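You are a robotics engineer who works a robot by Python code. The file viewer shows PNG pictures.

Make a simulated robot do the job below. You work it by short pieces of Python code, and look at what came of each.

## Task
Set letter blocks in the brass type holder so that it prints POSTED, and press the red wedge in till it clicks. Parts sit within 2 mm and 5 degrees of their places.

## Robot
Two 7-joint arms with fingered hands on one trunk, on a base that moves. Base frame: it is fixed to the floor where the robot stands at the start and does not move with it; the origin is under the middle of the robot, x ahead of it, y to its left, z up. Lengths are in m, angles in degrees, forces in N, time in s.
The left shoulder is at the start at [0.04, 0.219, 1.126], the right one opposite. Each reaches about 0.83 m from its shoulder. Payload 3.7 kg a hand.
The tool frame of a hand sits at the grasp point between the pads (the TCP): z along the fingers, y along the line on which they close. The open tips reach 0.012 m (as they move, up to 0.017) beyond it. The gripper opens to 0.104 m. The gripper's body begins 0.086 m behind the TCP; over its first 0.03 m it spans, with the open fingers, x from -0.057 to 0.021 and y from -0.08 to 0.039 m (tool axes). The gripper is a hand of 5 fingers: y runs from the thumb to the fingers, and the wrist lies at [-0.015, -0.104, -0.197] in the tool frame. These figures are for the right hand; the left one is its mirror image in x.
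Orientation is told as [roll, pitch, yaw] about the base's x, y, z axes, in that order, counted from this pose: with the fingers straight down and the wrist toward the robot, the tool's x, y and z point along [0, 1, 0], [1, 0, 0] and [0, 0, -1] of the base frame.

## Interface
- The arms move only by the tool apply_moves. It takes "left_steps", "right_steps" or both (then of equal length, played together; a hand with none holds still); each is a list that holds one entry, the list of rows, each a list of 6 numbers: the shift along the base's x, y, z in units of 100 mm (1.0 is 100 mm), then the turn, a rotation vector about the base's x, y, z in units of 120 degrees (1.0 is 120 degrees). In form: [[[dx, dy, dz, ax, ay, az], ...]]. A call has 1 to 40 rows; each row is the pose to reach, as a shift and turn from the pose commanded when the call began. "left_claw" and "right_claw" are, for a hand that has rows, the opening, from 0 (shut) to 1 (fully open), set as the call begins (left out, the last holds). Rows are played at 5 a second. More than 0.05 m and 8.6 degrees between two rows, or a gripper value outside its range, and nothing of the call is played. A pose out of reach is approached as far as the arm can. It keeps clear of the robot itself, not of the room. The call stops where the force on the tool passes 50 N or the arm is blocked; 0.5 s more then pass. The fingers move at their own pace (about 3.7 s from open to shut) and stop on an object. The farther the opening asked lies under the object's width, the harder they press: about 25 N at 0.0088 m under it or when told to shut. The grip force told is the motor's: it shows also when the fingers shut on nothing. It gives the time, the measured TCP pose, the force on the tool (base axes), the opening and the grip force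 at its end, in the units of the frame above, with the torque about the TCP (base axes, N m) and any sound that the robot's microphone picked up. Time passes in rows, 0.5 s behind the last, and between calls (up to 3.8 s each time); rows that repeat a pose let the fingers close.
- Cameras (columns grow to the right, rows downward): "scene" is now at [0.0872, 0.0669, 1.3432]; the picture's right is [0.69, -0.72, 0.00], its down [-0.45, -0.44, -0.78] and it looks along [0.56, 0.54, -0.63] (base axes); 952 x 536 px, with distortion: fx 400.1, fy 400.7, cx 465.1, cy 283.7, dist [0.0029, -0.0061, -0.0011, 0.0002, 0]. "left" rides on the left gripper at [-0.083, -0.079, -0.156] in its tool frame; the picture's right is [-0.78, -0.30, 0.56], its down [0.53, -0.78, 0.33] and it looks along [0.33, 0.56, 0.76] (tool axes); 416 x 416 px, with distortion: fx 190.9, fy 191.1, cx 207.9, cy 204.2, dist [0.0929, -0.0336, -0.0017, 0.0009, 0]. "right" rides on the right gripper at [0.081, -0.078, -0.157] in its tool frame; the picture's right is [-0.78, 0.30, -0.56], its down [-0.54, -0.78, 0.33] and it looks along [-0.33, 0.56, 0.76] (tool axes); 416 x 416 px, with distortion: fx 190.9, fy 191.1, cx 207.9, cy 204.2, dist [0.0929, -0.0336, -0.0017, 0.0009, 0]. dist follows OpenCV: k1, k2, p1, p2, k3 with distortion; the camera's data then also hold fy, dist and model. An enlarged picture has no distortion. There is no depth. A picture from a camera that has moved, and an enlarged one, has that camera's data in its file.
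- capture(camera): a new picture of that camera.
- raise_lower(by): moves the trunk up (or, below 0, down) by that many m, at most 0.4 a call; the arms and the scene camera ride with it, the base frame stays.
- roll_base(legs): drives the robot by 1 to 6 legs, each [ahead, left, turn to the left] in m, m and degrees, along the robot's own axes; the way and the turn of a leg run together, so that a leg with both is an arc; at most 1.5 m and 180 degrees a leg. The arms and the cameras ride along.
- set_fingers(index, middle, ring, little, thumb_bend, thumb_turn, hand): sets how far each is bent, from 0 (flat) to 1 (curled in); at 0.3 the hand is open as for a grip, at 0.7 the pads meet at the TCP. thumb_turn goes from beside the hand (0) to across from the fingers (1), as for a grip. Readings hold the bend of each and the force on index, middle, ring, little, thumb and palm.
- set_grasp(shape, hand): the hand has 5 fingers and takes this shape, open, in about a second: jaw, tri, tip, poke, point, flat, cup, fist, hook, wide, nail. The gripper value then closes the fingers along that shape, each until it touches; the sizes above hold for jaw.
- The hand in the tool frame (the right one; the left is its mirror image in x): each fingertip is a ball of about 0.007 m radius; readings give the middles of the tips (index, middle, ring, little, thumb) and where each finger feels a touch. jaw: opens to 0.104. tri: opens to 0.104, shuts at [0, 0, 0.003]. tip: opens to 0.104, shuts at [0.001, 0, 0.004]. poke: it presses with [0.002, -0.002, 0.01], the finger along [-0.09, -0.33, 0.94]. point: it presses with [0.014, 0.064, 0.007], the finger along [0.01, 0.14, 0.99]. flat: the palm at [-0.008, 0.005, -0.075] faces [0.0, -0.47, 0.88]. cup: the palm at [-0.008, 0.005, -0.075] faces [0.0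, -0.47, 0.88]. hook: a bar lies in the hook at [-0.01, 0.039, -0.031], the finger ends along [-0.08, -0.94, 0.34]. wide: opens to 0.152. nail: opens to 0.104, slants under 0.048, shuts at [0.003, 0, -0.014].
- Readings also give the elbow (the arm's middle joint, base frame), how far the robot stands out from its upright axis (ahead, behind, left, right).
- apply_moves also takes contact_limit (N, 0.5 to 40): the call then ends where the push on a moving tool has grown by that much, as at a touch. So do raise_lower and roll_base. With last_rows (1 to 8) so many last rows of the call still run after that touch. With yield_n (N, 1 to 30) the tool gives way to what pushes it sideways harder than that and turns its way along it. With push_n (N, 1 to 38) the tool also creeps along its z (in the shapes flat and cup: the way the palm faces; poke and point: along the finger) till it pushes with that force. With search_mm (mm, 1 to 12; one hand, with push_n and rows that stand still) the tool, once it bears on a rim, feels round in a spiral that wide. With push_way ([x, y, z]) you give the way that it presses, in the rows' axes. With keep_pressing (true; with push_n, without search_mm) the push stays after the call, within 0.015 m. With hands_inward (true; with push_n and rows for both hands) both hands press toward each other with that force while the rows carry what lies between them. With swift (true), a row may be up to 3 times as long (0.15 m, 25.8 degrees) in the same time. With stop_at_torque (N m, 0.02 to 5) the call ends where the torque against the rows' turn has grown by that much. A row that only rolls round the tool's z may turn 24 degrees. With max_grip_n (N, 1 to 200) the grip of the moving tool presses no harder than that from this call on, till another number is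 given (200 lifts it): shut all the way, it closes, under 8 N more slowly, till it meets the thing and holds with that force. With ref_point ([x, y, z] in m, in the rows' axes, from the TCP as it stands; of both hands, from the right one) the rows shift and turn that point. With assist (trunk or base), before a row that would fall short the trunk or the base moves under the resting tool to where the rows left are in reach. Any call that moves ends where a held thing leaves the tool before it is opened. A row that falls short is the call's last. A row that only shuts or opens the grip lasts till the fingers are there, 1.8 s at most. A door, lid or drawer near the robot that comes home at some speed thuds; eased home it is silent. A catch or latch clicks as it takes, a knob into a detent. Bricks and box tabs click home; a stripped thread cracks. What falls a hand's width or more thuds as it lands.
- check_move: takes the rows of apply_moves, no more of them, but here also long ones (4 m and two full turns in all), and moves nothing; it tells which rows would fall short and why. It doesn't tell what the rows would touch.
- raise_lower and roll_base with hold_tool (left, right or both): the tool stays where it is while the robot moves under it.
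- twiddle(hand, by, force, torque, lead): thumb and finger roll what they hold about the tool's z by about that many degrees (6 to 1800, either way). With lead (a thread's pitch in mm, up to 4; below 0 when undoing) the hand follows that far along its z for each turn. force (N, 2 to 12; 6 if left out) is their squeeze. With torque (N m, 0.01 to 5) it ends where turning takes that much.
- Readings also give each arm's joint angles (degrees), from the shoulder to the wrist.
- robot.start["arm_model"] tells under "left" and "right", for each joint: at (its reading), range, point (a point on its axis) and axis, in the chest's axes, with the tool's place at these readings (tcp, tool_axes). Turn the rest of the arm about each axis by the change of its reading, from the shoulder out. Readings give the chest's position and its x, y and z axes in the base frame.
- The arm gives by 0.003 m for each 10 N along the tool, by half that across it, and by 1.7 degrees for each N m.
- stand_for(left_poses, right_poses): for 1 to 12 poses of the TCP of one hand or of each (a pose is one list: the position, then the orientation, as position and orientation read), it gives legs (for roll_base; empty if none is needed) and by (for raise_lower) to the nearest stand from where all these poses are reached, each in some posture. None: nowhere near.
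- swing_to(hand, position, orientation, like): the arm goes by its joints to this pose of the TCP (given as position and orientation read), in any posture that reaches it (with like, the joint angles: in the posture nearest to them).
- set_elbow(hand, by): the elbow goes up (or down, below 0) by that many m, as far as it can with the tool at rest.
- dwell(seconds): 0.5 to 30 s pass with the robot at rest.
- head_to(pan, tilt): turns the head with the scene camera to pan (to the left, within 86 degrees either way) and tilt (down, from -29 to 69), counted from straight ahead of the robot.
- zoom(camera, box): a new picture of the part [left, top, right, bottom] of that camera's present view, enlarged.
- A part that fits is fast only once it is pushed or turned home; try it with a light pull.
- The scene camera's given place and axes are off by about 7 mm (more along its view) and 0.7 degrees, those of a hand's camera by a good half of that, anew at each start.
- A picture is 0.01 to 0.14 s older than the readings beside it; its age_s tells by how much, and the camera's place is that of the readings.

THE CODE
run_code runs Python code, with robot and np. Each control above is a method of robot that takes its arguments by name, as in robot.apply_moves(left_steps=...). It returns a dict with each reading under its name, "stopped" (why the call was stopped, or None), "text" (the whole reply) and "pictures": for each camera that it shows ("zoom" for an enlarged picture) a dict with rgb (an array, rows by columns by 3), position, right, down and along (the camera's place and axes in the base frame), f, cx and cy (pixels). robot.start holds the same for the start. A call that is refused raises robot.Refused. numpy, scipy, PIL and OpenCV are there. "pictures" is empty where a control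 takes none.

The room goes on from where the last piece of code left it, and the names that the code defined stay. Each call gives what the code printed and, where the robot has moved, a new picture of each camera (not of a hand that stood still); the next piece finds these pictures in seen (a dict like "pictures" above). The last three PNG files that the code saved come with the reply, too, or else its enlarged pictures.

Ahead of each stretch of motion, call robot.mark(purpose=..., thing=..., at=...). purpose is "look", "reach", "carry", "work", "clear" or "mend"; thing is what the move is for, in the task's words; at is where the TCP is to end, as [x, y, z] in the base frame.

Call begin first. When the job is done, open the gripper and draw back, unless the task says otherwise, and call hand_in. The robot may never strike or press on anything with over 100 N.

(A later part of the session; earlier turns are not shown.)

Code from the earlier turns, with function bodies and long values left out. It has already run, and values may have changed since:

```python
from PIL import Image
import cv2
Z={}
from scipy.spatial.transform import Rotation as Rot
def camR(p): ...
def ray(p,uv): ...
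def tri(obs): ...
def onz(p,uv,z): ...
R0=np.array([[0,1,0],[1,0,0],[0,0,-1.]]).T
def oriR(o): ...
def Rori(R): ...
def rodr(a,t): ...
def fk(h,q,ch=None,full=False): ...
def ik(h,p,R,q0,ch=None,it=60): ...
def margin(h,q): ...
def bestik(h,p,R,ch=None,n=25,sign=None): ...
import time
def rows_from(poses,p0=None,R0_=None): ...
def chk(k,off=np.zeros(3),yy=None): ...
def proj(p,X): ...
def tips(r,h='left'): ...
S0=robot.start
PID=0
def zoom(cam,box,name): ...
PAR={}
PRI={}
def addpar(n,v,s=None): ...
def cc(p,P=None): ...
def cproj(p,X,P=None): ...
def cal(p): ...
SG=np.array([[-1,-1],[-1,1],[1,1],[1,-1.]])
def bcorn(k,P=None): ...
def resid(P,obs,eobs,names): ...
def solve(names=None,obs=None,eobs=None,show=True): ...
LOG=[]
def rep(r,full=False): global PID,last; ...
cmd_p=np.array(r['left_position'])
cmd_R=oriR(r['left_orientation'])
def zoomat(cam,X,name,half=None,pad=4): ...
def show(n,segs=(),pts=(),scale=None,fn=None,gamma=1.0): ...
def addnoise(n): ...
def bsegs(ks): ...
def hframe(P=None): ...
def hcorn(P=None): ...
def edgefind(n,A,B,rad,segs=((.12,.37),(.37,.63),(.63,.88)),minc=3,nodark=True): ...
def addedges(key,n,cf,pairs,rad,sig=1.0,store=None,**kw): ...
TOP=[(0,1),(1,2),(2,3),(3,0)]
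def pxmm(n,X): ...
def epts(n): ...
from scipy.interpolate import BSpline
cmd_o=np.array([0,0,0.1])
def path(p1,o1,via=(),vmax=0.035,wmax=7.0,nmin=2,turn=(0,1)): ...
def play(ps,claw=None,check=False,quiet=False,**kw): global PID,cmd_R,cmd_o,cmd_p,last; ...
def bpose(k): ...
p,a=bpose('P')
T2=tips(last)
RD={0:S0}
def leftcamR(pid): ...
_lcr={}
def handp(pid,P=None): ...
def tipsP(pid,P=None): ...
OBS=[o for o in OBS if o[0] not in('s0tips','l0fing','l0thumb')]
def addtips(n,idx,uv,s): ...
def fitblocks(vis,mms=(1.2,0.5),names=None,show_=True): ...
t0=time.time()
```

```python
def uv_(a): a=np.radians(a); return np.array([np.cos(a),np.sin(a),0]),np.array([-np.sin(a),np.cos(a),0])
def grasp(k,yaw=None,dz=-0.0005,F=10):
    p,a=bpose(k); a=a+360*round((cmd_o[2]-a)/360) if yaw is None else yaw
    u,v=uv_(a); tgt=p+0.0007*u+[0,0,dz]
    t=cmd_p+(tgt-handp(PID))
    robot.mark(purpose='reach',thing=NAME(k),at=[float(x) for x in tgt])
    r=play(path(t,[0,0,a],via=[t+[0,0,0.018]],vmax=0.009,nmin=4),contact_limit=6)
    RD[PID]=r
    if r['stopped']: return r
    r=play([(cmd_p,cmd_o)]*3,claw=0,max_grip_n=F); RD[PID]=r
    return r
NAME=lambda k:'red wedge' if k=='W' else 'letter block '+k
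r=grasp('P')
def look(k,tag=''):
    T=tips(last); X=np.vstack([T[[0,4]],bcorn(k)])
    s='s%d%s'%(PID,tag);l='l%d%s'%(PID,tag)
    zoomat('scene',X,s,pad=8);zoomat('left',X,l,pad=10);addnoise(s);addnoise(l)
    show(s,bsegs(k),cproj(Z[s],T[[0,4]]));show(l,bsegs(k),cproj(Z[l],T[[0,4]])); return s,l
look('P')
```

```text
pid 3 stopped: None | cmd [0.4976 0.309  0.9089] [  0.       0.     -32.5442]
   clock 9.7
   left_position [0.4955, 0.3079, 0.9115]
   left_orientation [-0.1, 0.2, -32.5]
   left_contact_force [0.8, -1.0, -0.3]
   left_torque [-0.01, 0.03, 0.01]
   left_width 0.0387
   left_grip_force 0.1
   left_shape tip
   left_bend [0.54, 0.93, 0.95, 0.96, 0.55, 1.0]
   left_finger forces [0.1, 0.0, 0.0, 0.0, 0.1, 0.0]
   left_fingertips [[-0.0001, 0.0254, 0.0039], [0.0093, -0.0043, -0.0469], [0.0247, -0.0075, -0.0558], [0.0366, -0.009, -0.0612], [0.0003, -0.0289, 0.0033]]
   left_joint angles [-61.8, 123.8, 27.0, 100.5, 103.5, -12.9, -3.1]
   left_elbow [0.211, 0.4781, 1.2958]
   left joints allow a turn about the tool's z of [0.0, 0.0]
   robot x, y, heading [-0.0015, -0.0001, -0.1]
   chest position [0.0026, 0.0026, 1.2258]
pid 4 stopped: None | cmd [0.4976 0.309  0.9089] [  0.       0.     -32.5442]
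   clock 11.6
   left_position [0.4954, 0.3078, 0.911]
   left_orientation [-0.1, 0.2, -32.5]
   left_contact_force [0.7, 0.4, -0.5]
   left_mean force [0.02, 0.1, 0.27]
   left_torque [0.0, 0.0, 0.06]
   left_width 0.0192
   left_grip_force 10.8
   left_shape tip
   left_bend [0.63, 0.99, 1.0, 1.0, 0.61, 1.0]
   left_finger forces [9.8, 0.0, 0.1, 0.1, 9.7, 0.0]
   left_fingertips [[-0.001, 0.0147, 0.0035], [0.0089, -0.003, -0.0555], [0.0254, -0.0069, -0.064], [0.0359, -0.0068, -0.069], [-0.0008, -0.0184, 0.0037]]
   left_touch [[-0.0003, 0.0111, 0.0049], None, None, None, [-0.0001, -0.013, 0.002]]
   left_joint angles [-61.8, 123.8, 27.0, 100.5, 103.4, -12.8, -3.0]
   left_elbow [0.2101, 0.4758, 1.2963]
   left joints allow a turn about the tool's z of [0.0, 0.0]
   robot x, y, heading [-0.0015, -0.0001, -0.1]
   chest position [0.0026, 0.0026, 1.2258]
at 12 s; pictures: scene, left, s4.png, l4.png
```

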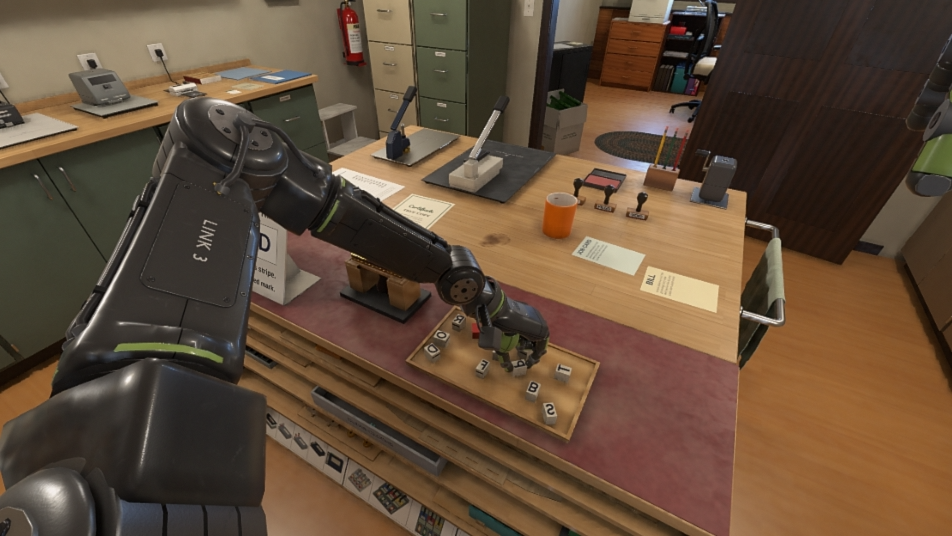

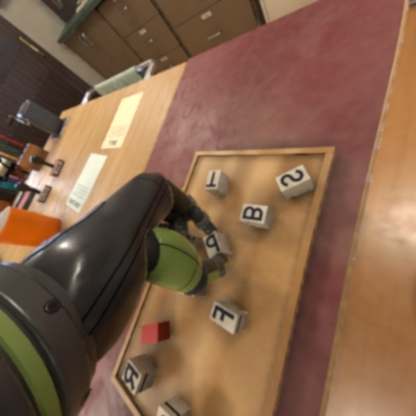

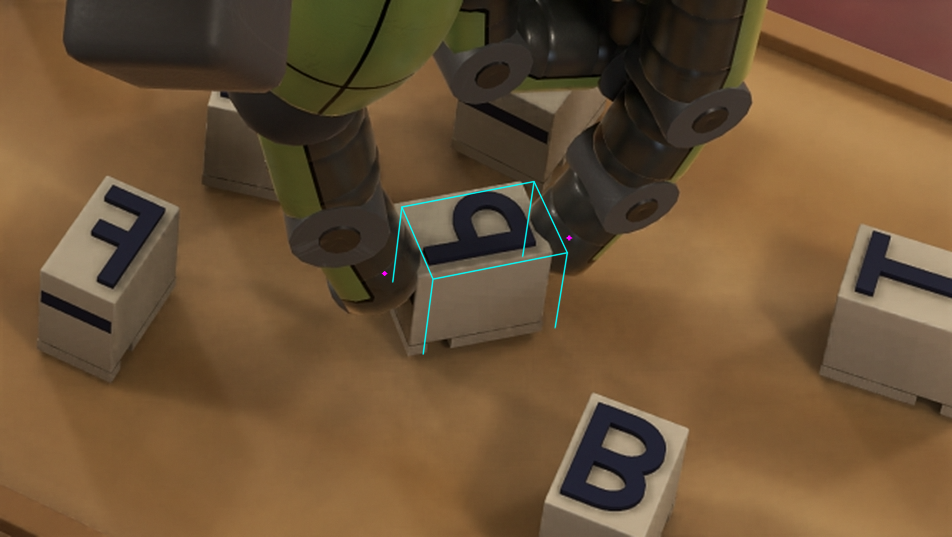

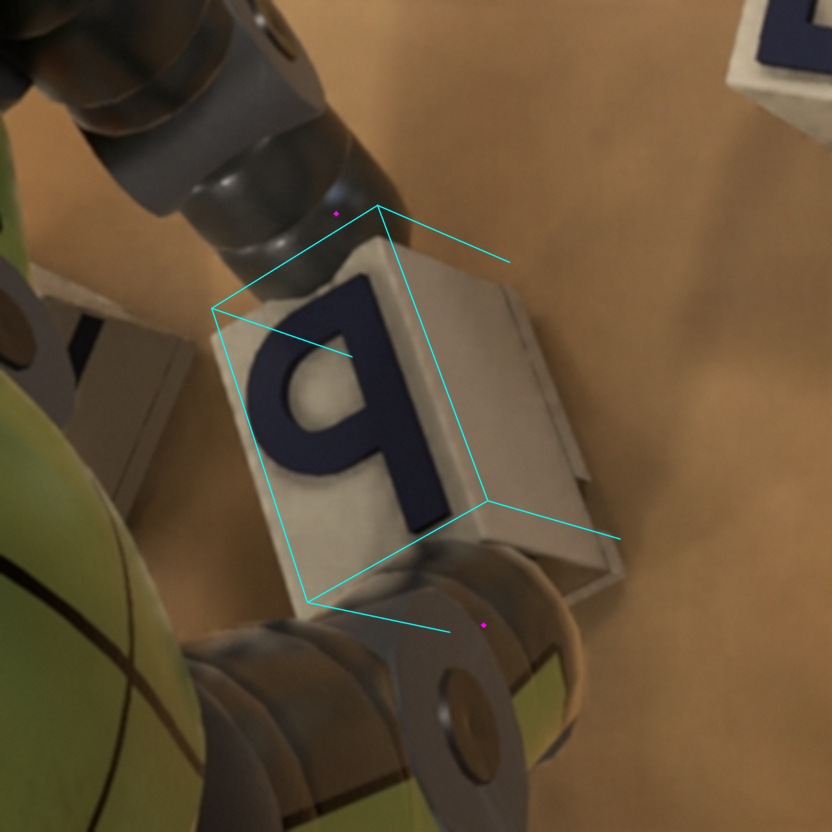

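```python
def leftcam(pid):
    for p in Z.values():
        if p['cam']=='left' and p['pid']==pid: return np.array(p['position']),camR(p)
_lc={}
def handT(pid,P=None):
    P=PAR if P is None else P
    if pid not in _lc:
        r=RD[pid]; c=leftcam(pid)
        if c is None: return np.array(r['left_position']),oriR(r['left_orientation'])
        _lc[pid]=(*c,np.array(r['left_position']),oriR(r['left_orientation']))
    o,Rc,p,R=_lc[pid]; n=P.get('n_left_%d'%pid,np.zeros(6)); dR=cv2.Rodrigues(Rc@n[3:])[0]
    return o+Rc@n[:3]+dR@(p-o),dR@R
def handp(pid,P=None): return handT(pid,P)[0]
def boxlocal(k,P):
    w=P['b_'+k][3]; L,zt,H=P['wdg'] if k=='W' else P['blk']; H=0.018 if k=='W' else 0.020
    T=np.c_[SG[:,0]*L/2,SG[:,1]*w/2,np.zeros(4)]; return np.vstack([T,T-[0,0,H]])
def heldT(k,pid,P=None,key=None):
    P=PAR if P is None else P
    p,R=handT(pid,P); B=R@R0.T; h=P[key or 'h_'+k]   # B: columns u,v,up
    return p+B@h[:3],B@cv2.Rodrigues(h[3:])[0]
def hcornb(k,pid,P=None,key=None):
    P=PAR if P is None else P
    c,B=heldT(k,pid,P,key); return c+boxlocal(k,P)@B.T
addpar('h_P',[-0.001,0,-0.002,0,0,0],[.003,.003,.003,.1,.1,.1])
for k in 'TS': zoomat('left',bcorn(k),'l4'+k,pad=10);addnoise('l4'+k)
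fitblocks({'l4T':'T','l4S':'S'},names=['n_left_4'],show_=False);print(PAR['n_left_4'])
ob=[('l4',lambda P:hcornb('P',4,P)[[3,2,0,7,4]],np.array([(381,236),(211,337),(484,540),(517,292),(625,577)])/2,1.5),
    ('s4',lambda P:hcornb('P',4,P)[[1,2,3,4,7]],np.array([(388,205),(521,181),(551,250),(408,355),(541,333)],float),1.5)]
solve(['h_P','n_scene_4'],ob,[])
def csegs(c): return [(c[i],c[(i+1)%4]) for i in range(4)]+[(c[i],c[i+4]) for i in range(4)]+[(c[4],c[5]),(c[4],c[7])]
print(hcornb('P',4))
show('l4',csegs(hcornb('P',4)));show('s4',csegs(hcornb('P',4)))
hc,hu,hv=hframe(); HY=np.degrees(PAR['hold'][2]); print(hc,HY)
t=hc-hv*0.047+[0,0,0.032]
play(path(t,[0,0,HY],via=[cmd_p+[0,0,0.13],t+[0,0,0.07]],turn=(.1,.9)),check='only')
```

```text
[ 0.0001  0.      0.0006  0.0004 -0.      0.0005]
rms 0.612798853821178
h_P [-0.0025  0.003  -0.0004 -0.026   0.006  -0.0181] +- [0.0005 0.0005 0.0011 0.0106 0.0089 0.0079]
[[0.4809 0.3116 0.9105]
 [0.4897 0.3249 0.9101]
 [0.5097 0.3116 0.9098]
 [0.5009 0.2983 0.9103]
 [0.4804 0.3112 0.8905]
 [0.4892 0.3245 0.8901]
 [0.5092 0.3112 0.8899]
 [0.5004 0.2979 0.8903]]
[0.4669 0.6459 0.9778] 13.590533286195432
15 rows: every row is in reach
at 12 s; pictures: scene, l4.png, s4.png
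```

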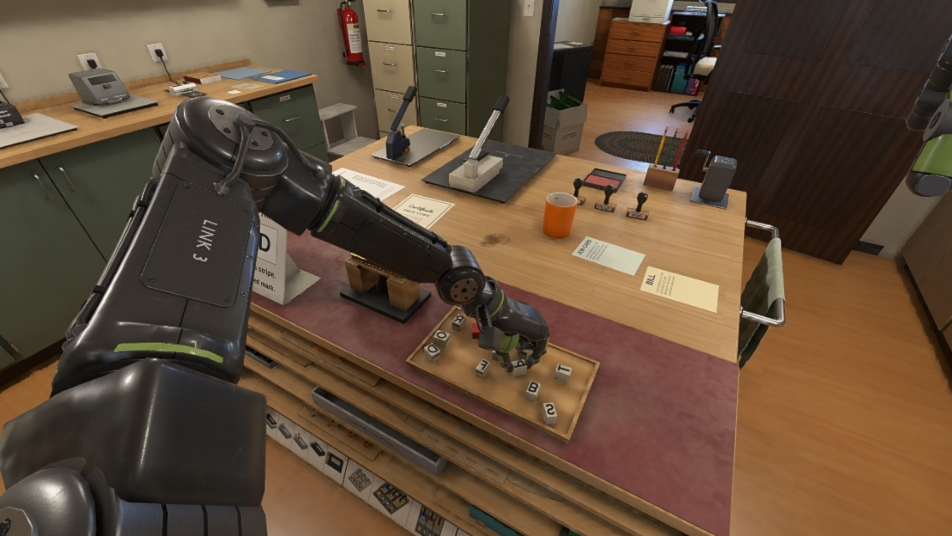

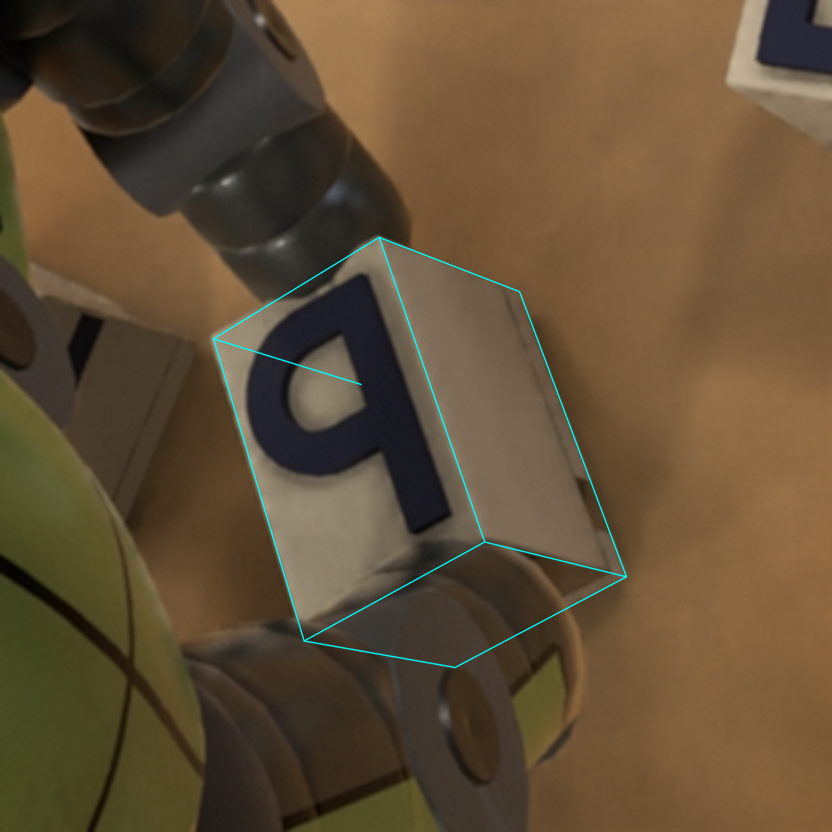

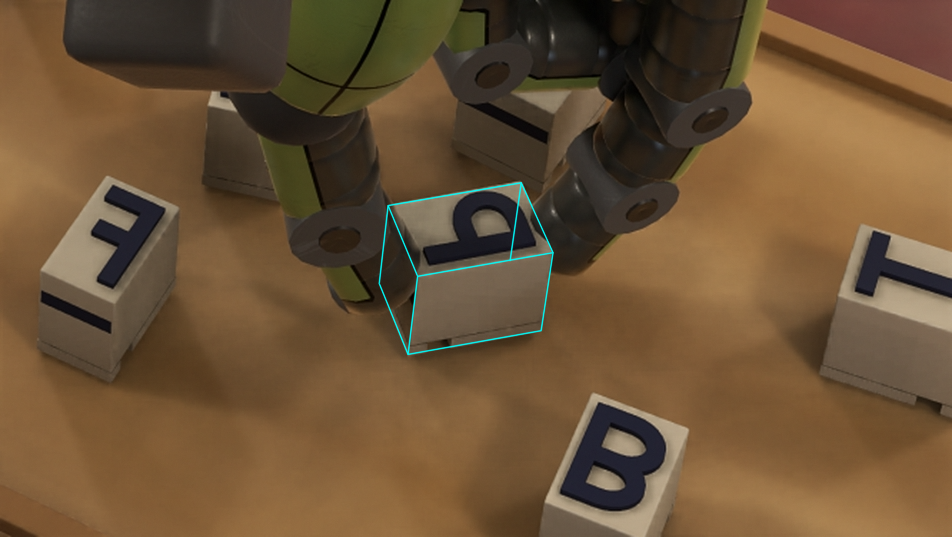

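```python
def handfor(k,du,dv,zb,key=None,yawoff=0):
    # block's bottom centre at (du,dv,zb) in the holder frame, upright
    c,u,v=hframe(); H=0.018 if k=='W' else 0.020; h=PAR[key or 'h_'+k]
    Bb=Rot.from_euler('z',PAR['hold'][2]+np.radians(yawoff)).as_matrix(); Bh=Bb@cv2.Rodrigues(h[3:])[0].T
    return c+du*u+dv*v+[0,0,zb+H]-Bh@h[:3],Rot.from_matrix(Bh).as_euler('xyz',degrees=True)
t,o=handfor('P',0,-0.0588+0.008+0.002,0.008); print(t,o)
robot.mark(purpose='carry',thing='letter block P',at=[float(x) for x in t-[0,0,0.018]])
r=play(path(t,o,via=[cmd_p+[0,0,0.13],t+[0,0,0.07]],turn=(.1,.9),vmax=0.03)+[(t,o)]);RD[PID]=r
def hsegs(): c=hcorn(); return [(c[j+i],c[j+(i+1)%4]) for j in (0,4) for i in range(4)]
def lookh(k,draw=True):
    T=tips(last); C=hcornb(k,PID); X=np.vstack([C,C-[0,0,0.012]])
    s='s%d'%PID;l='l%d'%PID
    zoomat('scene',np.vstack([X,hcorn()]),s,pad=3);zoomat('left',X,l,pad=10);addnoise(s);addnoise(l)
    zoomat('left',hcorn(),l+'w',pad=6)
    for n in (s,l,l+'w'): show(n,(csegs(C)+hsegs()) if draw else ())
    return s,l
lookh('P')
```

```text
[0.4815 0.5961 1.0061] [ 1.4868 -0.3548 14.625 ]
pid 5 stopped: stopped in row 14 (left hand): the held thing left the tool; the commanded pose is now the measured one | cmd [0.4815 0.5961 1.0061] [ 1.4868 -0.3548 14.625 ]
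   clock 14.8
   left_position [0.4816, 0.5618, 1.0367]
   left_orientation [1.0, -0.5, 12.2]
   left_contact_force [0.2, 0.5, 0.8]
   left_torque [0.0, -0.04, -0.02]
   left_width 0.0063
   left_grip_force 0.1
   left_shape tip
   left_bend [0.68, 0.94, 0.96, 0.97, 0.67, 1.0]
   left_finger forces [0.0, 0.0, 0.1, 0.0, 0.0, 0.1]
   left_fingertips [[-0.0003, 0.0088, 0.0035], [0.0078, -0.004, -0.0485], [0.0259, -0.0067, -0.056], [0.0361, -0.0081, -0.0623], [0.0002, -0.0098, 0.0018]]
   left_joint angles [-19.7, 107.0, 3.9, 87.7, 94.9, -38.5, 17.8]
   left_elbow [0.0897, 0.5212, 1.309]
   left joints allow a turn about the tool's z of [70.0, -130.0]
   robot x, y, heading [-0.0015, -0.0001, -0.1]
   chest position [0.0028, 0.0026, 1.2261]
   heard thud
   stopped in row 14 (left hand) the held thing left the tool; the commanded pose is now the measured one
at 15 s; pictures: scene, left, s5.png, l5.png, l5w.png
```

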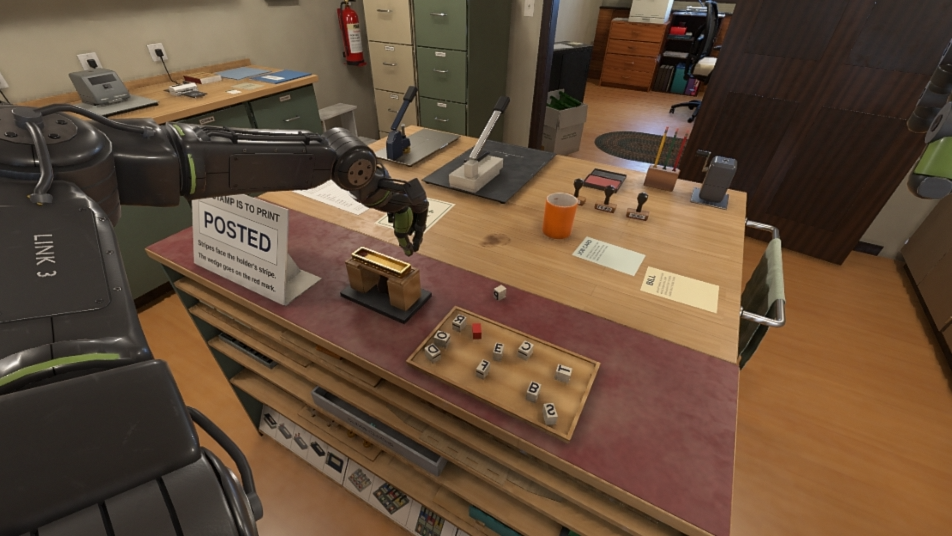

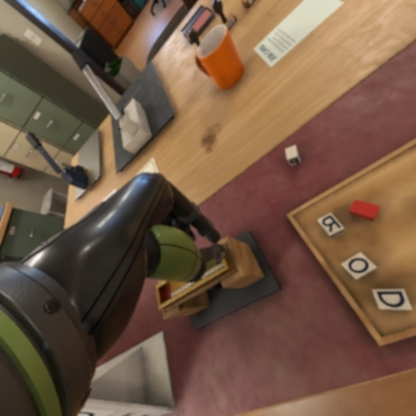

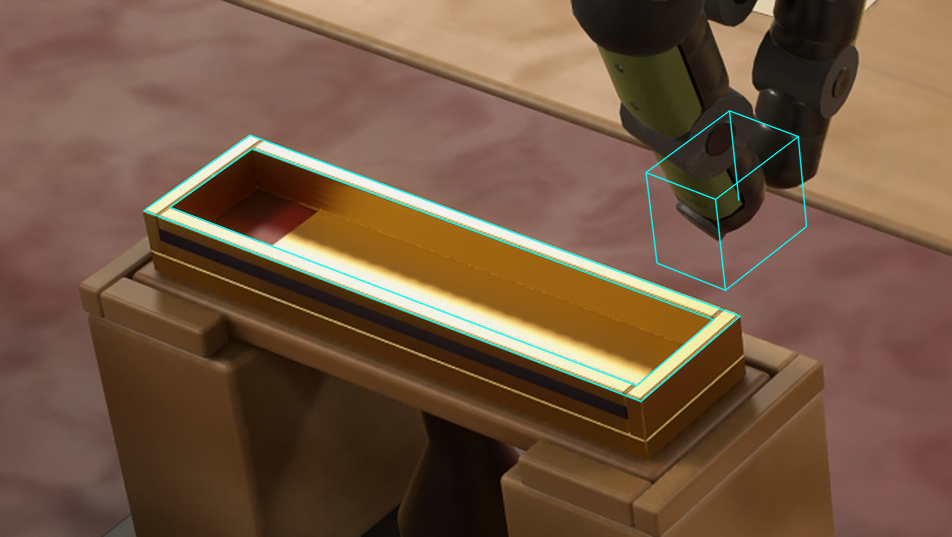

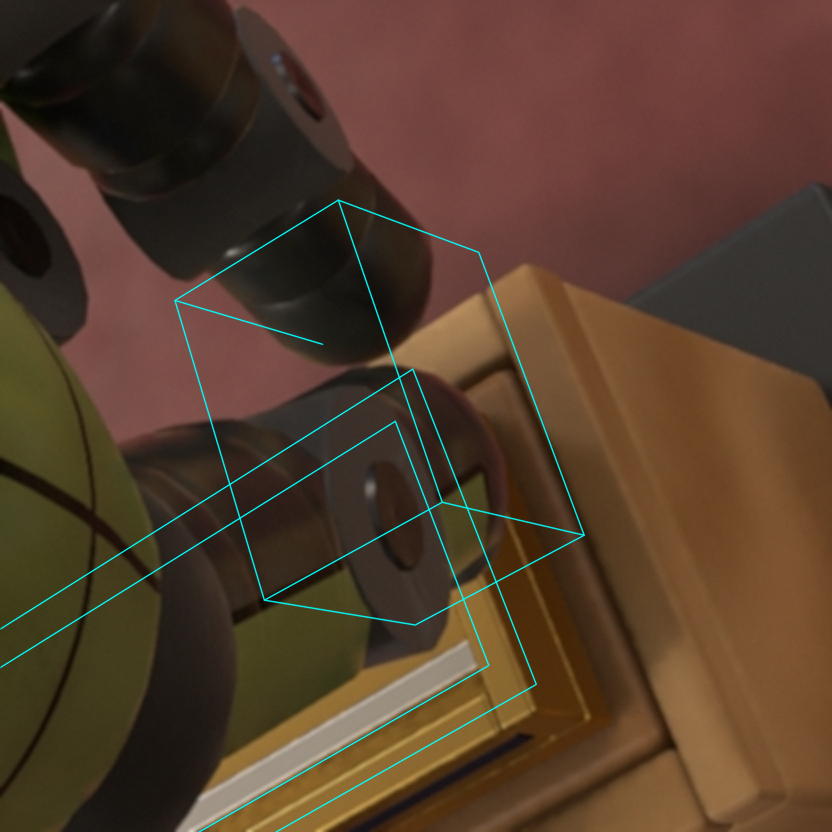

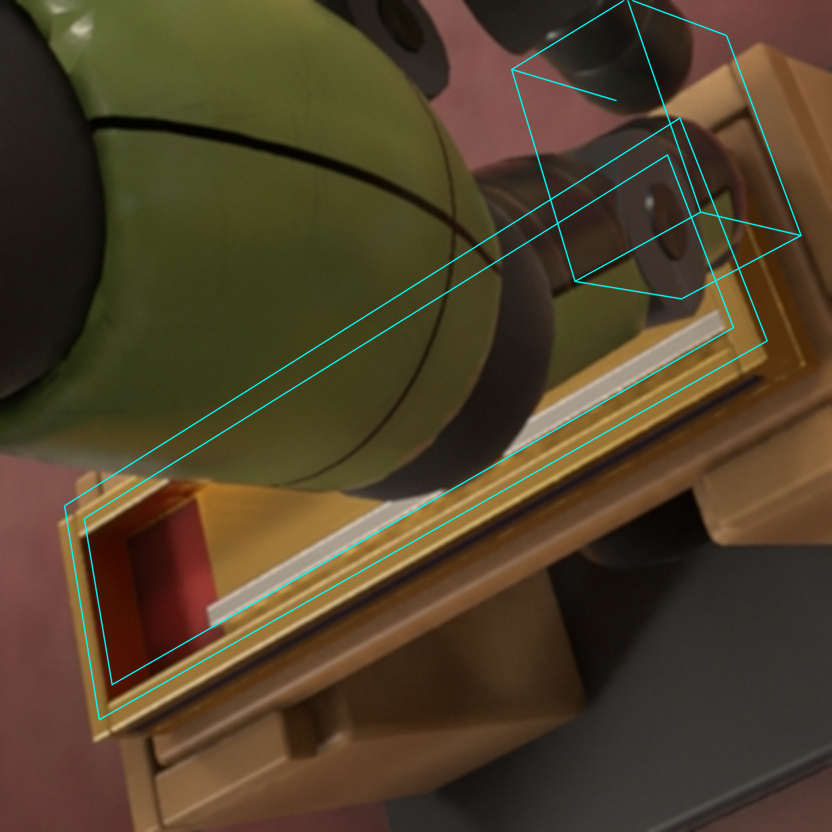

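```python
cmd_p=np.array(last['left_position']);cmd_o=np.array(last['left_orientation']);cmd_R=oriR(cmd_o)
sc=dict(seen['scene']);sc['cam']='scene';sc['pid']=PID; lc=dict(seen['left']);lc['cam']='left';lc['pid']=PID
X,e=tri([(cal(sc),(499,292)),(cal(lc),(292,155))]);print(X,e)
box=X+0.02*np.array([[1,1,1],[-1,-1,-1],[1,-1,0],[-1,1,0]])
zoomat('scene',box,'s5P');zoomat('left',box,'l5P')
zoomat('scene',np.vstack([bcorn(k) for k in 'ODWEST']),'s5tray',pad=10)
show('s5P',gamma=.8);show('l5P',gamma=.8);show('s5tray',bsegs('ODWEST'));
```

```text
[0.6332 0.4698 0.895 ] [0.2, 0.2]
at 15 s; pictures: s5P.png, l5P.png, s5tray.png
```

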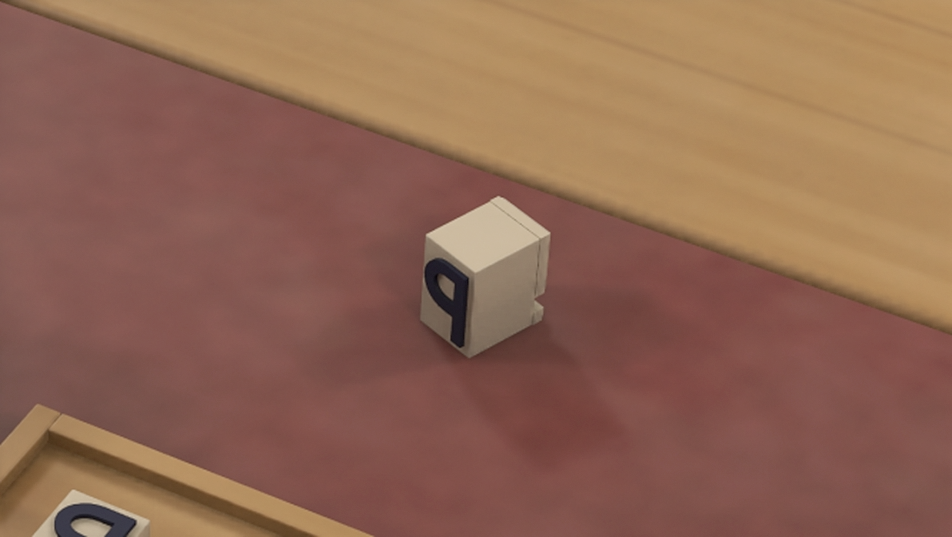

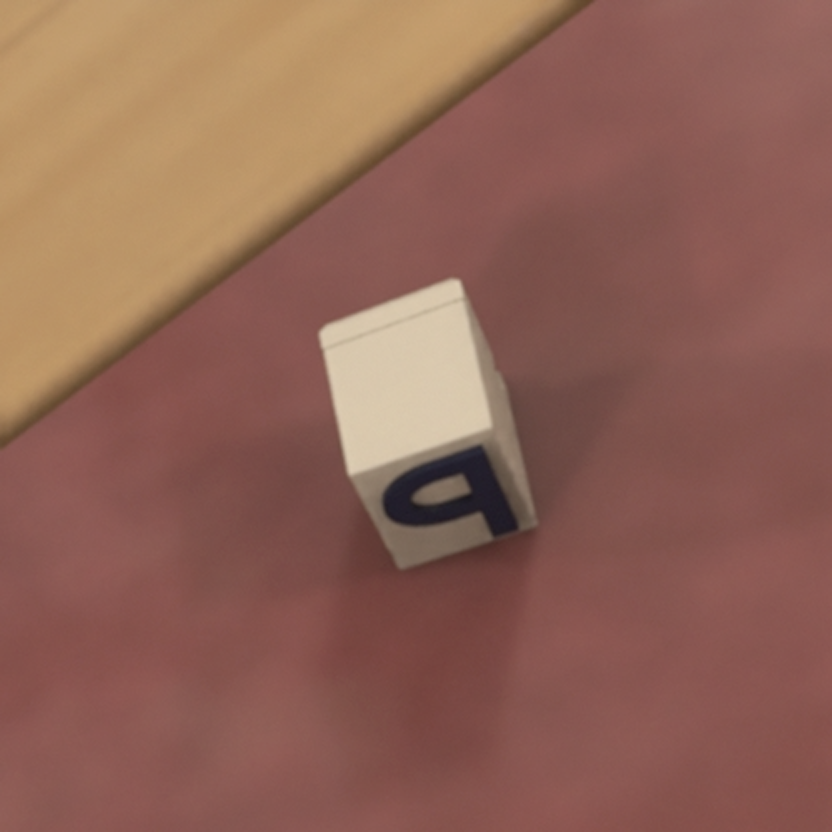

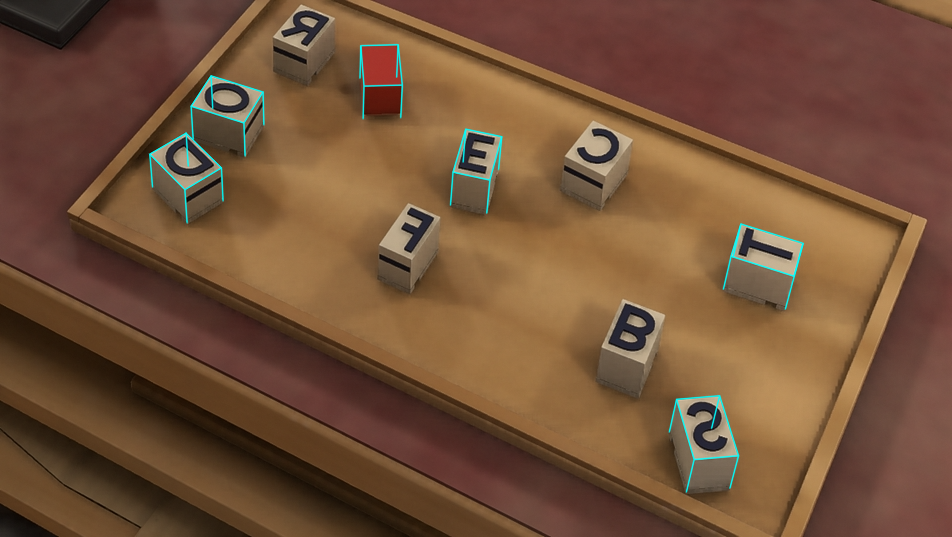

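```python
p,R=handT(4)
for nm,a,b in (('index DIP',(275/2,25/2),(641,211)),('thumb IP',(468/2,727/2),(339,241))):
    X,e=tri([(cal(Z['l4']),a),(cal(Z['s4']),b)]);print(nm,(X-p)@R,e)
for pid in (0,1,2,4,5):
    o,Rc=leftcam(pid);r=RD[pid];R=oriR(r['left_orientation']);print(pid,(o-np.array(r['left_position']))@R,Rot.from_matrix(R.T@Rc).as_rotvec(degrees=True))
c=robot.capture(camera='left');print(c['text'])
OBS.append(('l5w',lambda P:hcorn(P)[[0,1,2]],np.array([(768,358),(96,742),(59,523)])/2,1.2))
OBS.append(('l5',lambda P:hcorn(P)[[0]],np.array([(536,712)])/2,1.5))
OBS.append(('s5',lambda P:hcorn(P)[:4],np.array([(641,402),(143,211),(249,135),(739,316)],float),2))
addpar('fallen',[0.633,0.47,0,0.883])
def fcorn(P):
    x,y,a,z=P['fallen'];u=np.array([np.cos(a),np.sin(a),0]);v=np.array([-np.sin(a),np.cos(a),0])
    T=np.array([x,y,z+0.024])+SG[:,:1]*.01*u+SG[:,1:]*.008*v; return np.vstack([T,T-[0,0,.024]])
OBS.append(('s5P',lambda P:fcorn(P)[[0,1,2,3,4,5,7]],np.array([(476,272),(426,235),(499,196),(551,233),(470,357),(420,320),(543,319)],float),1.5))
OBS.append(('l5P',lambda P:fcorn(P)[[0,1,2,3,4,5]],np.array([(493,426),(350,476),(318,329),(459,277),(539,524),(401,570)])/2,1))
for k in 'ODW': zoomat('left',bcorn(k),'l5'+k,pad=10)
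solve(show=False)
fitblocks({'l5O':'O','l5D':'D','l5W':'W','s5tray':'ODWEST'},mms=(2,1,.5))
for n in PAR:
    if n.startswith('n_'): print(n,PAR[n])
show('l5w',hsegs());Image.fromarray(np.hstack([show('l5'+k,bsegs(k),epts('l5'+k),scale=1,fn=False) for k in 'ODW']+[show('l5P',csegs(fcorn(PAR)),scale=1,fn=False)])).save('m.png')
```

```text
index DIP [-0.0082  0.0229 -0.0102] [0.0, 0.0]
thumb IP [-0.0069 -0.0303 -0.0159] [0.1, 0.1]
0 [-0.0829 -0.0788 -0.1545] [ -38.5012  -38.582  -143.7547]
1 [-0.0804 -0.079  -0.1548] [ -38.5389  -38.5582 -143.6013]
2 [-0.0829 -0.0801 -0.1541] [ -38.5285  -38.6924 -143.595 ]
4 [-0.0824 -0.0797 -0.1543] [ -38.6481  -38.6132 -143.6652]
5 [-0.0846 -0.0798 -0.1553] [ -38.7863  -38.3667 -143.5993]
taken
rms 0.5573679274814731
cam_scene [ 0.0097 -0.012   0.0147 -0.0001  0.0048 -0.003 ] +- [0.0015 0.0009 0.0011 0.0013 0.0023 0.0018]
cam_left [-0.0072 -0.0055 -0.0028 -0.0093  0.0001  0.0013] +- [0.0004 0.0005 0.0006 0.0019 0.0014 0.0021]
cam_right [-0.0027  0.0034  0.0085  0.0014 -0.0007  0.0037] +- [0.002  0.0026 0.002  0.0039 0.0041 0.0034]
blk [0.0239 0.9108 0.02  ] +- [0.0001 0.0008 0.005 ]
wdg [0.024  0.9089 0.02  ] +- [0.0001 0.0008 0.005 ]
b_O [0.4498 0.4548 1.9409 0.019 ] +- [0.0006 0.0006 0.0056 0.0001]
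b_D [0.4149 0.4422 1.4537 0.0179] +- [0.0006 0.0006 0.0053 0.0001]
b_W [0.5101 0.4236 0.8068 0.016 ] +- [0.0007 0.0006 0.0055 0.0001]
b_E [ 0.4987  0.3608 -2.6499  0.0149] +- [0.0007 0.0006 0.0061 0.0001]
b_P [ 0.4962  0.31   -0.5652  0.0159] +- [0.0007 0.0006 0.0052 0.0001]
b_T [0.5384 0.2507 1.936  0.0169] +- [0.0008 0.0006 0.006  0.0001]
b_S [ 0.4578  0.2229 -2.2772  0.0155] +- [0.0008 0.0006 0.0049 0.0001]
hold [0.4654 0.6451 0.241  0.9787] +- [0.0009 0.0008 0.0032 0.0008]
hdim [0.032  0.1256 0.0249 0.1182 0.0099] +- [0.0002 0.0004 0.002  0.0021 0.0009]
h_P [-0.001 -0.    -0.002 -0.    -0.     0.   ] +- [0.003 0.003 0.003 0.1   0.1   0.1  ]
fallen [ 0.6335  0.4694 -0.1419  0.8806] +- [0.0009 0.0008 0.0079 0.0009]
n_scene_0 [-0.0001 -0.     -0.0002  0.0001  0.0001  0.0001]
n_left_0 [ 0.0001  0.0002  0.0007 -0.0005 -0.0003  0.0016]
n_right_0 [ 0.0001 -0.     -0.0002 -0.0001 -0.0001  0.0003]
n_scene_1 [-0.0001 -0.0001  0.0001 -0.      0.0001  0.    ]
n_left_1 [ 0.0008 -0.0001 -0.0011 -0.0005  0.0015 -0.0012]
n_right_1 [-0.0002  0.0002  0.0005  0.0001  0.0001 -0.0002]
n_scene_2 [ 0.0001 -0.      0.0001  0.      0.     -0.0001]
n_left_2 [-0.0004  0.0002 -0.0012 -0.0003 -0.0005 -0.0007]
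n_scene_4 [ 0. -0. -0.  0. -0.  0.]
n_left_4 [-0.0001  0.0002 -0.0005  0.0002 -0.0001  0.0002]
n_scene_5 [ 0.0002  0.      0.0002 -0.     -0.0002 -0.0001]
n_left_5 [ 0.0001 -0.0007  0.0012  0.001  -0.0001  0.0002]
at 15 s; pictures: l5w.png, m.png
```

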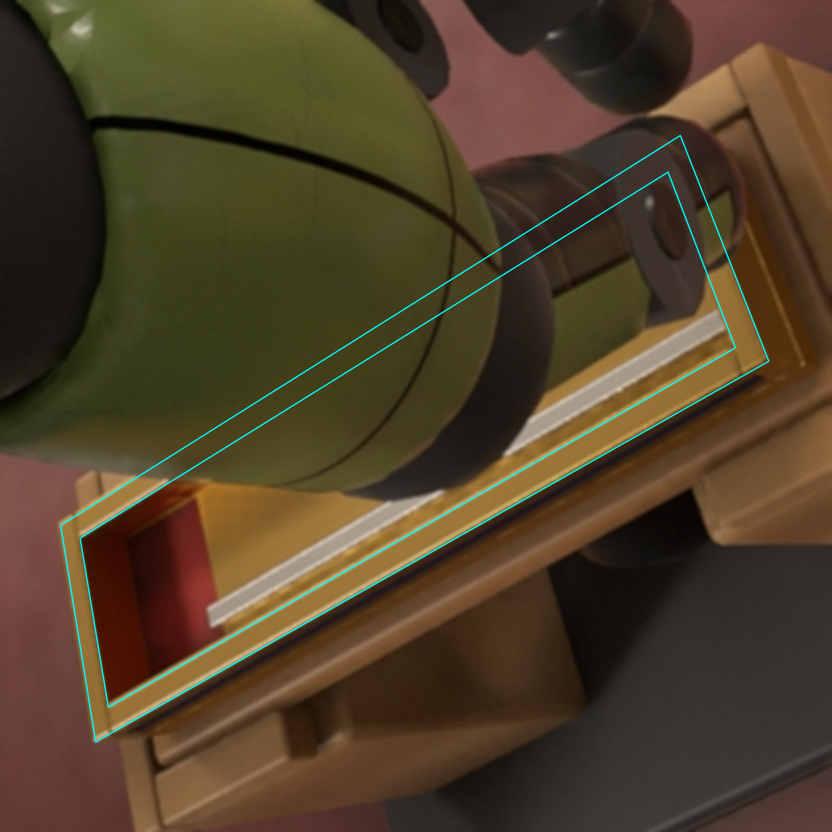

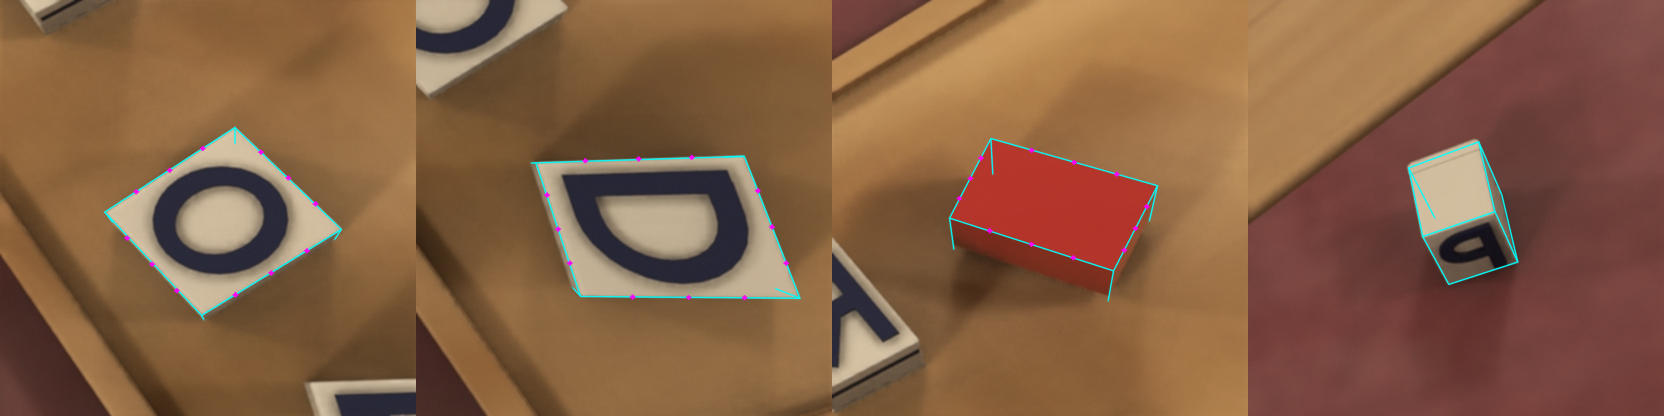

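```python
TC=np.array([-0.0826,-0.0794,-0.155]); RC=Rot.from_rotvec([-38.60,-38.56,-143.64],degrees=True).as_matrix()
def handT(pid,P=None):
    P=PAR if P is None else P
    if pid not in _lc:
        r=RD[pid]; c=leftcam(pid)
        if c is None: return np.array(r['left_position']),oriR(r['left_orientation'])
        _lc[pid]=(*c,np.array(r['left_position']),oriR(r['left_orientation']))
    o,Rc,_,_=_lc[pid]; n=P.get('n_left_%d'%pid,np.zeros(6)); R=Rc@cv2.Rodrigues(n[3:])[0]@RC.T
    return o+Rc@n[:3]-R@TC,R
def setprior(pid):
    o,Rc=leftcam(pid);r=RD[pid];R=oriR(r['left_orientation']);k='n_left_%d'%pid
    m=0.5*np.r_[(np.array(r['left_position'])+R@TC-o)@Rc,Rot.from_matrix(Rc.T@R@RC).as_rotvec()]
    addpar(k,m,[.0006]*3+[np.radians(.06)]*3); return m
def addnoise(n):
    k='n_%s_%d'%(Z[n]['cam'],Z[n]['pid'])
    if k not in PAR:
        if Z[n]['cam']=='left': setprior(Z[n]['pid'])
        else: addpar(k,np.zeros(6),[.0003]*3+[np.radians(.02)]*3)
    return k
for pid in (0,1,2,4,5): old=PAR['n_left_%d'%pid].copy(); print(pid,old,setprior(pid))
for n in PAR:
    if n.startswith('n_scene'): PRI[n]=(np.zeros(6),np.array([.0003]*3+[np.radians(.02)]*3))
OBS=[o for o in OBS if o[0] not in('s0tips','l0fing','s1tips','s2p','l2p')]
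def addtips(n,idx,uv,s):
    pid=Z[n]['pid']; rel=np.array(RD[pid]['left_fingertips'])[idx]
    def f(P): p,R=handT(pid,P); return p+rel@R.T
    OBS.append((n,f,np.array(uv,float),s))
addtips('s0tips',[0,1,2,4],[(831,264),(772,254),(717,211),(146,385)],5)
addtips('l0fing',[0,1,2],[(284,215),(221,259),(148,292)],4)
addtips('s1tips',[0,4],[(843,189),(98,333)],5)
addtips('s2p',[0,4],[(633,144),(317,199)],4)
addtips('l2p',[0,4],[(217/2,139/2),(408/2,700/2)],4)
addtips('l5',[0,4],[(343/2,276/2),(398/2,476/2)],4)
solve()
for pid in (0,1,2,4,5): print(pid,handp(pid),RD[pid]['left_position'],Rori(handT(pid)[1]),PAR['n_left_%d'%pid])
for n,f,uv,s in OBS[-6:]: print(n,np.round(cproj(Z[n],f(PAR))-uv,1).tolist())
fx,fy,fa,fz=PAR['fallen'];fu,fv=uv_(np.degrees(fa));piv=np.array([fx,fy,fz])+0.01*fu
t=piv+(-0.036+0.0315)*fu+[0,0,0.019+0.003]
play(path(t,[0,0,np.degrees(fa)],via=[t+[0,0,0.14],t+[0,0,0.07]]),check='only')
def chkseq(seq):
    r=robot.check_move(left_steps=[rows_from([(a,oriR([0,0,b])) for a,b in seq])]); return r['text'].split('\n')[0]
Hh=np.array([0.475,0.61,1.0]);YAW={'O':111.2,'S':-130.5,'T':110.9,'E':-151.8,'D':83.3,'W':46.2}
for k in 'OSTEDW':
    p,_=bpose(k);y=YAW[k]
    print(k,chkseq([(t+[0,0,.08],-8),(t,-8),(t+[0,0,.1],-8),(Hh+[0,0,.04],14),(Hh,14),(Hh+[0,0,.04],14),((Hh+p)/2+[0,0,.08],(14+y)/2),(p+[0,0,.06],y),(p,y),(p+[0,0,.06],y),((Hh+p)/2+[0,0,.08],(14+y)/2),(Hh+[0,0,.04],14),(Hh,14)]))
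```

```text
0 [ 0.0001  0.0002  0.0007 -0.0005 -0.0003  0.0016] [-0.0002  0.0002 -0.0003  0.0001 -0.0006  0.001 ]
1 [ 0.0008 -0.0001 -0.0011 -0.0005  0.0015 -0.0012] [ 0.0009 -0.0005 -0.0005 -0.0002 -0.0004 -0.0003]
2 [-0.0004  0.0002 -0.0012 -0.0003 -0.0005 -0.0007] [-0.0005 -0.0003 -0.0001 -0.001  -0.0002  0.0001]
4 [-0.0001  0.0002 -0.0005  0.0002 -0.0001  0.0002] [-0.0002 -0.0003 -0.0002 -0.0001  0.0004  0.0004]
5 [ 0.0001 -0.0007  0.0012  0.001  -0.0001  0.0002] [-0.0008  0.0004  0.0006  0.0012  0.0008 -0.0009]
rms 0.5745319394335818
cam_scene [ 0.0099 -0.0117  0.014   0.0001  0.005  -0.0031] +- [0.0013 0.0008 0.0009 0.0011 0.002  0.0015]
cam_left [-0.0066 -0.0058 -0.003  -0.0094 -0.0001  0.0014] +- [0.0004 0.0005 0.0006 0.0017 0.0013 0.0019]
cam_right [-0.0021  0.0037  0.0083  0.0014 -0.0005  0.0037] +- [0.002  0.0026 0.002  0.0038 0.004  0.0033]
blk [0.024  0.9106 0.02  ] +- [0.     0.0006 0.005 ]
wdg [0.024  0.9087 0.02  ] +- [0.0001 0.0007 0.005 ]
b_O [0.4498 0.4544 1.9409 0.019 ] +- [0.0005 0.0005 0.0055 0.0001]
b_D [0.4149 0.4418 1.4536 0.018 ] +- [0.0005 0.0005 0.0051 0.0001]
b_W [0.5102 0.4232 0.8069 0.0161] +- [0.0006 0.0005 0.0054 0.0001]
b_E [ 0.4988  0.3604 -2.6498  0.0149] +- [0.0006 0.0005 0.006  0.0001]
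b_P [ 0.4962  0.3095 -0.5652  0.016 ] +- [0.0006 0.0005 0.005  0.0001]
b_T [0.5385 0.2501 1.9361 0.0169] +- [0.0007 0.0005 0.0059 0.0001]
b_S [ 0.4578  0.2223 -2.2772  0.0155] +- [0.0007 0.0005 0.0047 0.0001]
hold [0.4653 0.6448 0.2412 0.9787] +- [0.0008 0.0007 0.003  0.0007]
hdim [0.032  0.1256 0.0249 0.1183 0.0099] +- [0.0002 0.0003 0.002  0.0021 0.0009]
h_P [-0.001  0.    -0.002 -0.     0.    -0.   ] +- [0.003 0.003 0.003 0.1   0.1   0.1  ]
fallen [ 0.6337  0.469  -0.1416  0.8805] +- [0.0008 0.0007 0.0079 0.0008]
0 [0.3253 0.4677 1.243 ] [0.325, 0.4678, 1.2437] [-0.0106  0.0311  0.1206] [ 0.      0.0003  0.0001 -0.0004 -0.0008  0.0017]
1 [0.3258 0.4678 1.3422] [0.3263, 0.4673, 1.3421] [-0.0733  0.0755  0.0969] [ 0.0011 -0.0005 -0.0013 -0.0011  0.0009 -0.0009]
2 [0.4948 0.3092 0.9412] [0.4957, 0.3091, 0.941] [ -0.133    0.1418 -32.5026] [-0.0006 -0.0001 -0.0009 -0.001  -0.0005 -0.0005]
4 [0.4954 0.3084 0.9108] [0.4954, 0.3078, 0.911] [ -0.084    0.1715 -32.4806] [-0.0004  0.     -0.0003 -0.0001  0.0002  0.0005]
5 [0.4823 0.5607 1.0365] [0.4816, 0.5618, 1.0367] [ 1.0839 -0.491  12.1808] [-0.0004 -0.0002  0.0012  0.0021  0.0006 -0.0007]
s0tips [[-0.8, -1.0], [5.4, 0.8], [1.2, 1.4], [1.1, 3.5]]
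l0fing [[1.5, -1.4], [2.4, -1.7], [3.0, 0.9]]
s1tips [[-4.8, -3.6], [-0.6, 4.1]]
s2p [[-5.5, 1.7], [-0.6, 0.3]]
l2p [[0.5, 3.4], [-0.4, -0.2]]
l5 [[-11.4, -13.2], [-7.3, 0.7]]
11 rows: left hand would fall short: row 8, 9, 10, 11 (row 8: joint 1, 5 at its end (1 is at the shoulder); short by 0.018 m and 1.0 degrees; another posture of the arm reaches the last pose; with assist the robot looks for a place from which the rows are in reach)
O left hand would fall short: row 1, 2, 3 (row 1: joint 1, 5 at its end (1 is at the shoulder); short by 0.012 m and 1.0 degrees; another posture of the arm reaches the last pose; with assist the robot looks for a place from which the rows are in reach)
S left hand would fall short: row 1, 2, 3, 8, 9, 10 (row 1: joint 1, 5 at its end (1 is at the shoulder); short by 0.012 m and 1.0 degrees; another posture of the arm reaches the last pose; with assist the robot looks for a place from which the rows are in reach)
T left hand would fall short: row 1, 2, 3, 8, 9, 10, 11 (row 1: joint 1, 5 at its end (1 is at the shoulder); short by 0.012 m and 1.0 degrees; another posture of the arm reaches the last pose; with assist the robot looks for a place from which the rows are in reach)
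E left hand would fall short: row 1, 2, 3, 8, 9, 10, 11 (row 1: joint 1, 5 at its end (1 is at the shoulder); short by 0.012 m and 1.0 degrees; another posture of the arm reaches the last pose; with assist the robot looks for a place from which the rows are in reach)
D left hand would fall short: row 1, 2, 3 (row 1: joint 1, 5 at its end (1 is at the shoulder); short by 0.012 m and 1.0 degrees; another posture of the arm reaches the last pose; with assist the robot looks for a place from which the rows are in reach)
W left hand would fall short: row 1, 2, 3 (row 1: joint 1, 5 at its end (1 is at the shoulder); short by 0.012 m and 1.0 degrees; another posture of the arm reaches the last pose; with assist the robot looks for a place from which the rows are in reach)
at 15 s; pictures: scene
```

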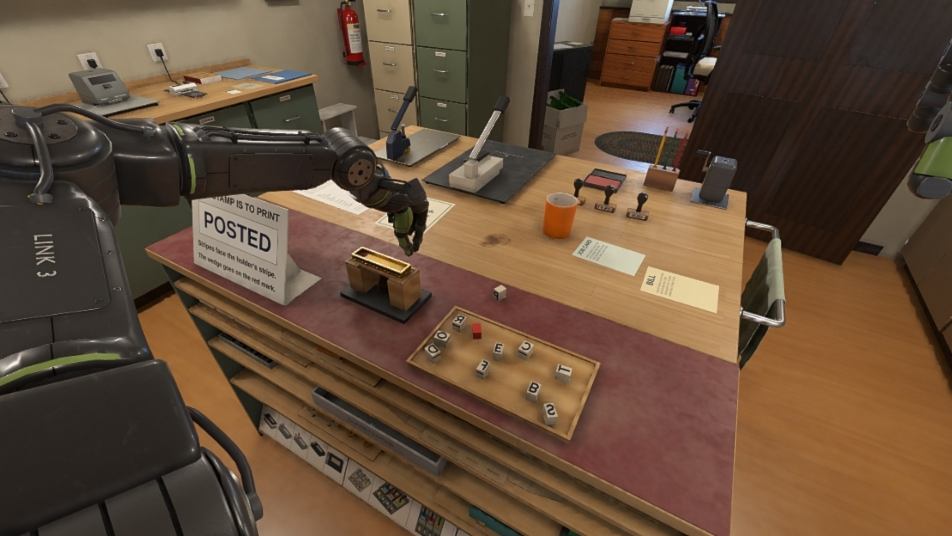

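```python
OBS.pop(); solve(show=False)
CH=np.array(last['chest position']); q0=np.array(last['left_joint angles'])
print(fk('left',q0)[0],last['left_position'])
cd=cal(Z['card']);zt=PAR['fallen'][3]
b1=onz(cd,(583,491),zt);b2=onz(cd,(261,355),zt);print('card foot',b1,b2)
o,d=ray(cd,(590,129));s=np.linalg.norm(b1[:2]-o[:2])/np.linalg.norm(d[:2]);print('card top',o+s*d)
fx,fy,fa,fz=PAR['fallen'];fu,fv=uv_(np.degrees(fa));piv=np.array([fx,fy,fz])+0.01*fu
tp=piv+(-0.036+0.0315)*fu+[0,0,0.022]
tg=np.array([tp[0],tp[1],1.03]);Rg=oriR([0,0,np.degrees(fa)])
sols=[]
for j3 in range(-110,1,15):
    q,e=ik('left',tg,Rg,[30-j3*.5,55,j3,70,90,-50,0])
    X=np.array([fk('left',q0+(q-q0)*t)[0] for t in np.linspace(0,1,11)])
    print(np.round(q),round(e,4),'elbow',fk('left',q,full=True)[2][3],'minz',X[:,2].min().round(3),'path',X[[2,5,8]].round(3).tolist());sols.append(q)
```

```text
[0.4825 0.559  1.0419] [0.4816, 0.5618, 1.0367]
card foot [0.3008 0.7734 0.8806] [0.2223 1.0713 0.8806]
card top [0.3581 0.755  1.0841]
[ 94.  54. -98.  51. 104. -51. -14.] 0.0001 elbow [0.246  0.4628 1.2387] minz 0.917 path [[0.444, 0.619, 1.004], [0.472, 0.584, 0.926], [0.572, 0.497, 0.942]]
[ 89.  54. -87.  51.  96. -55. -13.] 0.0001 elbow [0.2457 0.4632 1.2235] minz 0.929 path [[0.448, 0.621, 1.011], [0.473, 0.596, 0.939], [0.572, 0.509, 0.95]]
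[ 83.  53. -76.  51.  89. -58. -13.] 0.0001 elbow [0.2465 0.4619 1.2083] minz 0.94 path [[0.451, 0.623, 1.017], [0.474, 0.606, 0.95], [0.571, 0.52, 0.957]]
[ 78.  52. -65.  51.  83. -61. -14.] 0.0 elbow [0.2482 0.4589 1.1938] minz 0.95 path [[0.453, 0.624, 1.022], [0.476, 0.614, 0.96], [0.571, 0.528, 0.963]]
[ 74.  51. -55.  51.  77. -65. -14.] 0.0 elbow [0.2507 0.4545 1.1807] minz 0.957 path [[0.456, 0.625, 1.027], [0.477, 0.621, 0.968], [0.571, 0.535, 0.968]]
[ 71.  49. -47.  51.  71. -67. -15.] 0.0001 elbow [0.2534 0.4497 1.17  ] minz 0.962 path [[0.458, 0.626, 1.031], [0.478, 0.626, 0.975], [0.57, 0.54, 0.972]]
[ 69.  48. -41.  51.  67. -69. -16.] 0.0001 elbow [0.256  0.4449 1.1615] minz 0.966 path [[0.459, 0.627, 1.033], [0.479, 0.63, 0.98], [0.57, 0.544, 0.975]]
[ 68.  46. -37.  51.  64. -71. -17.] 0.0 elbow [0.2583 0.441  1.1557] minz 0.968 path [[0.461, 0.627, 1.035], [0.48, 0.633, 0.983], [0.571, 0.547, 0.976]]
at 15 s; pictures: none, as the robot has not moved
```

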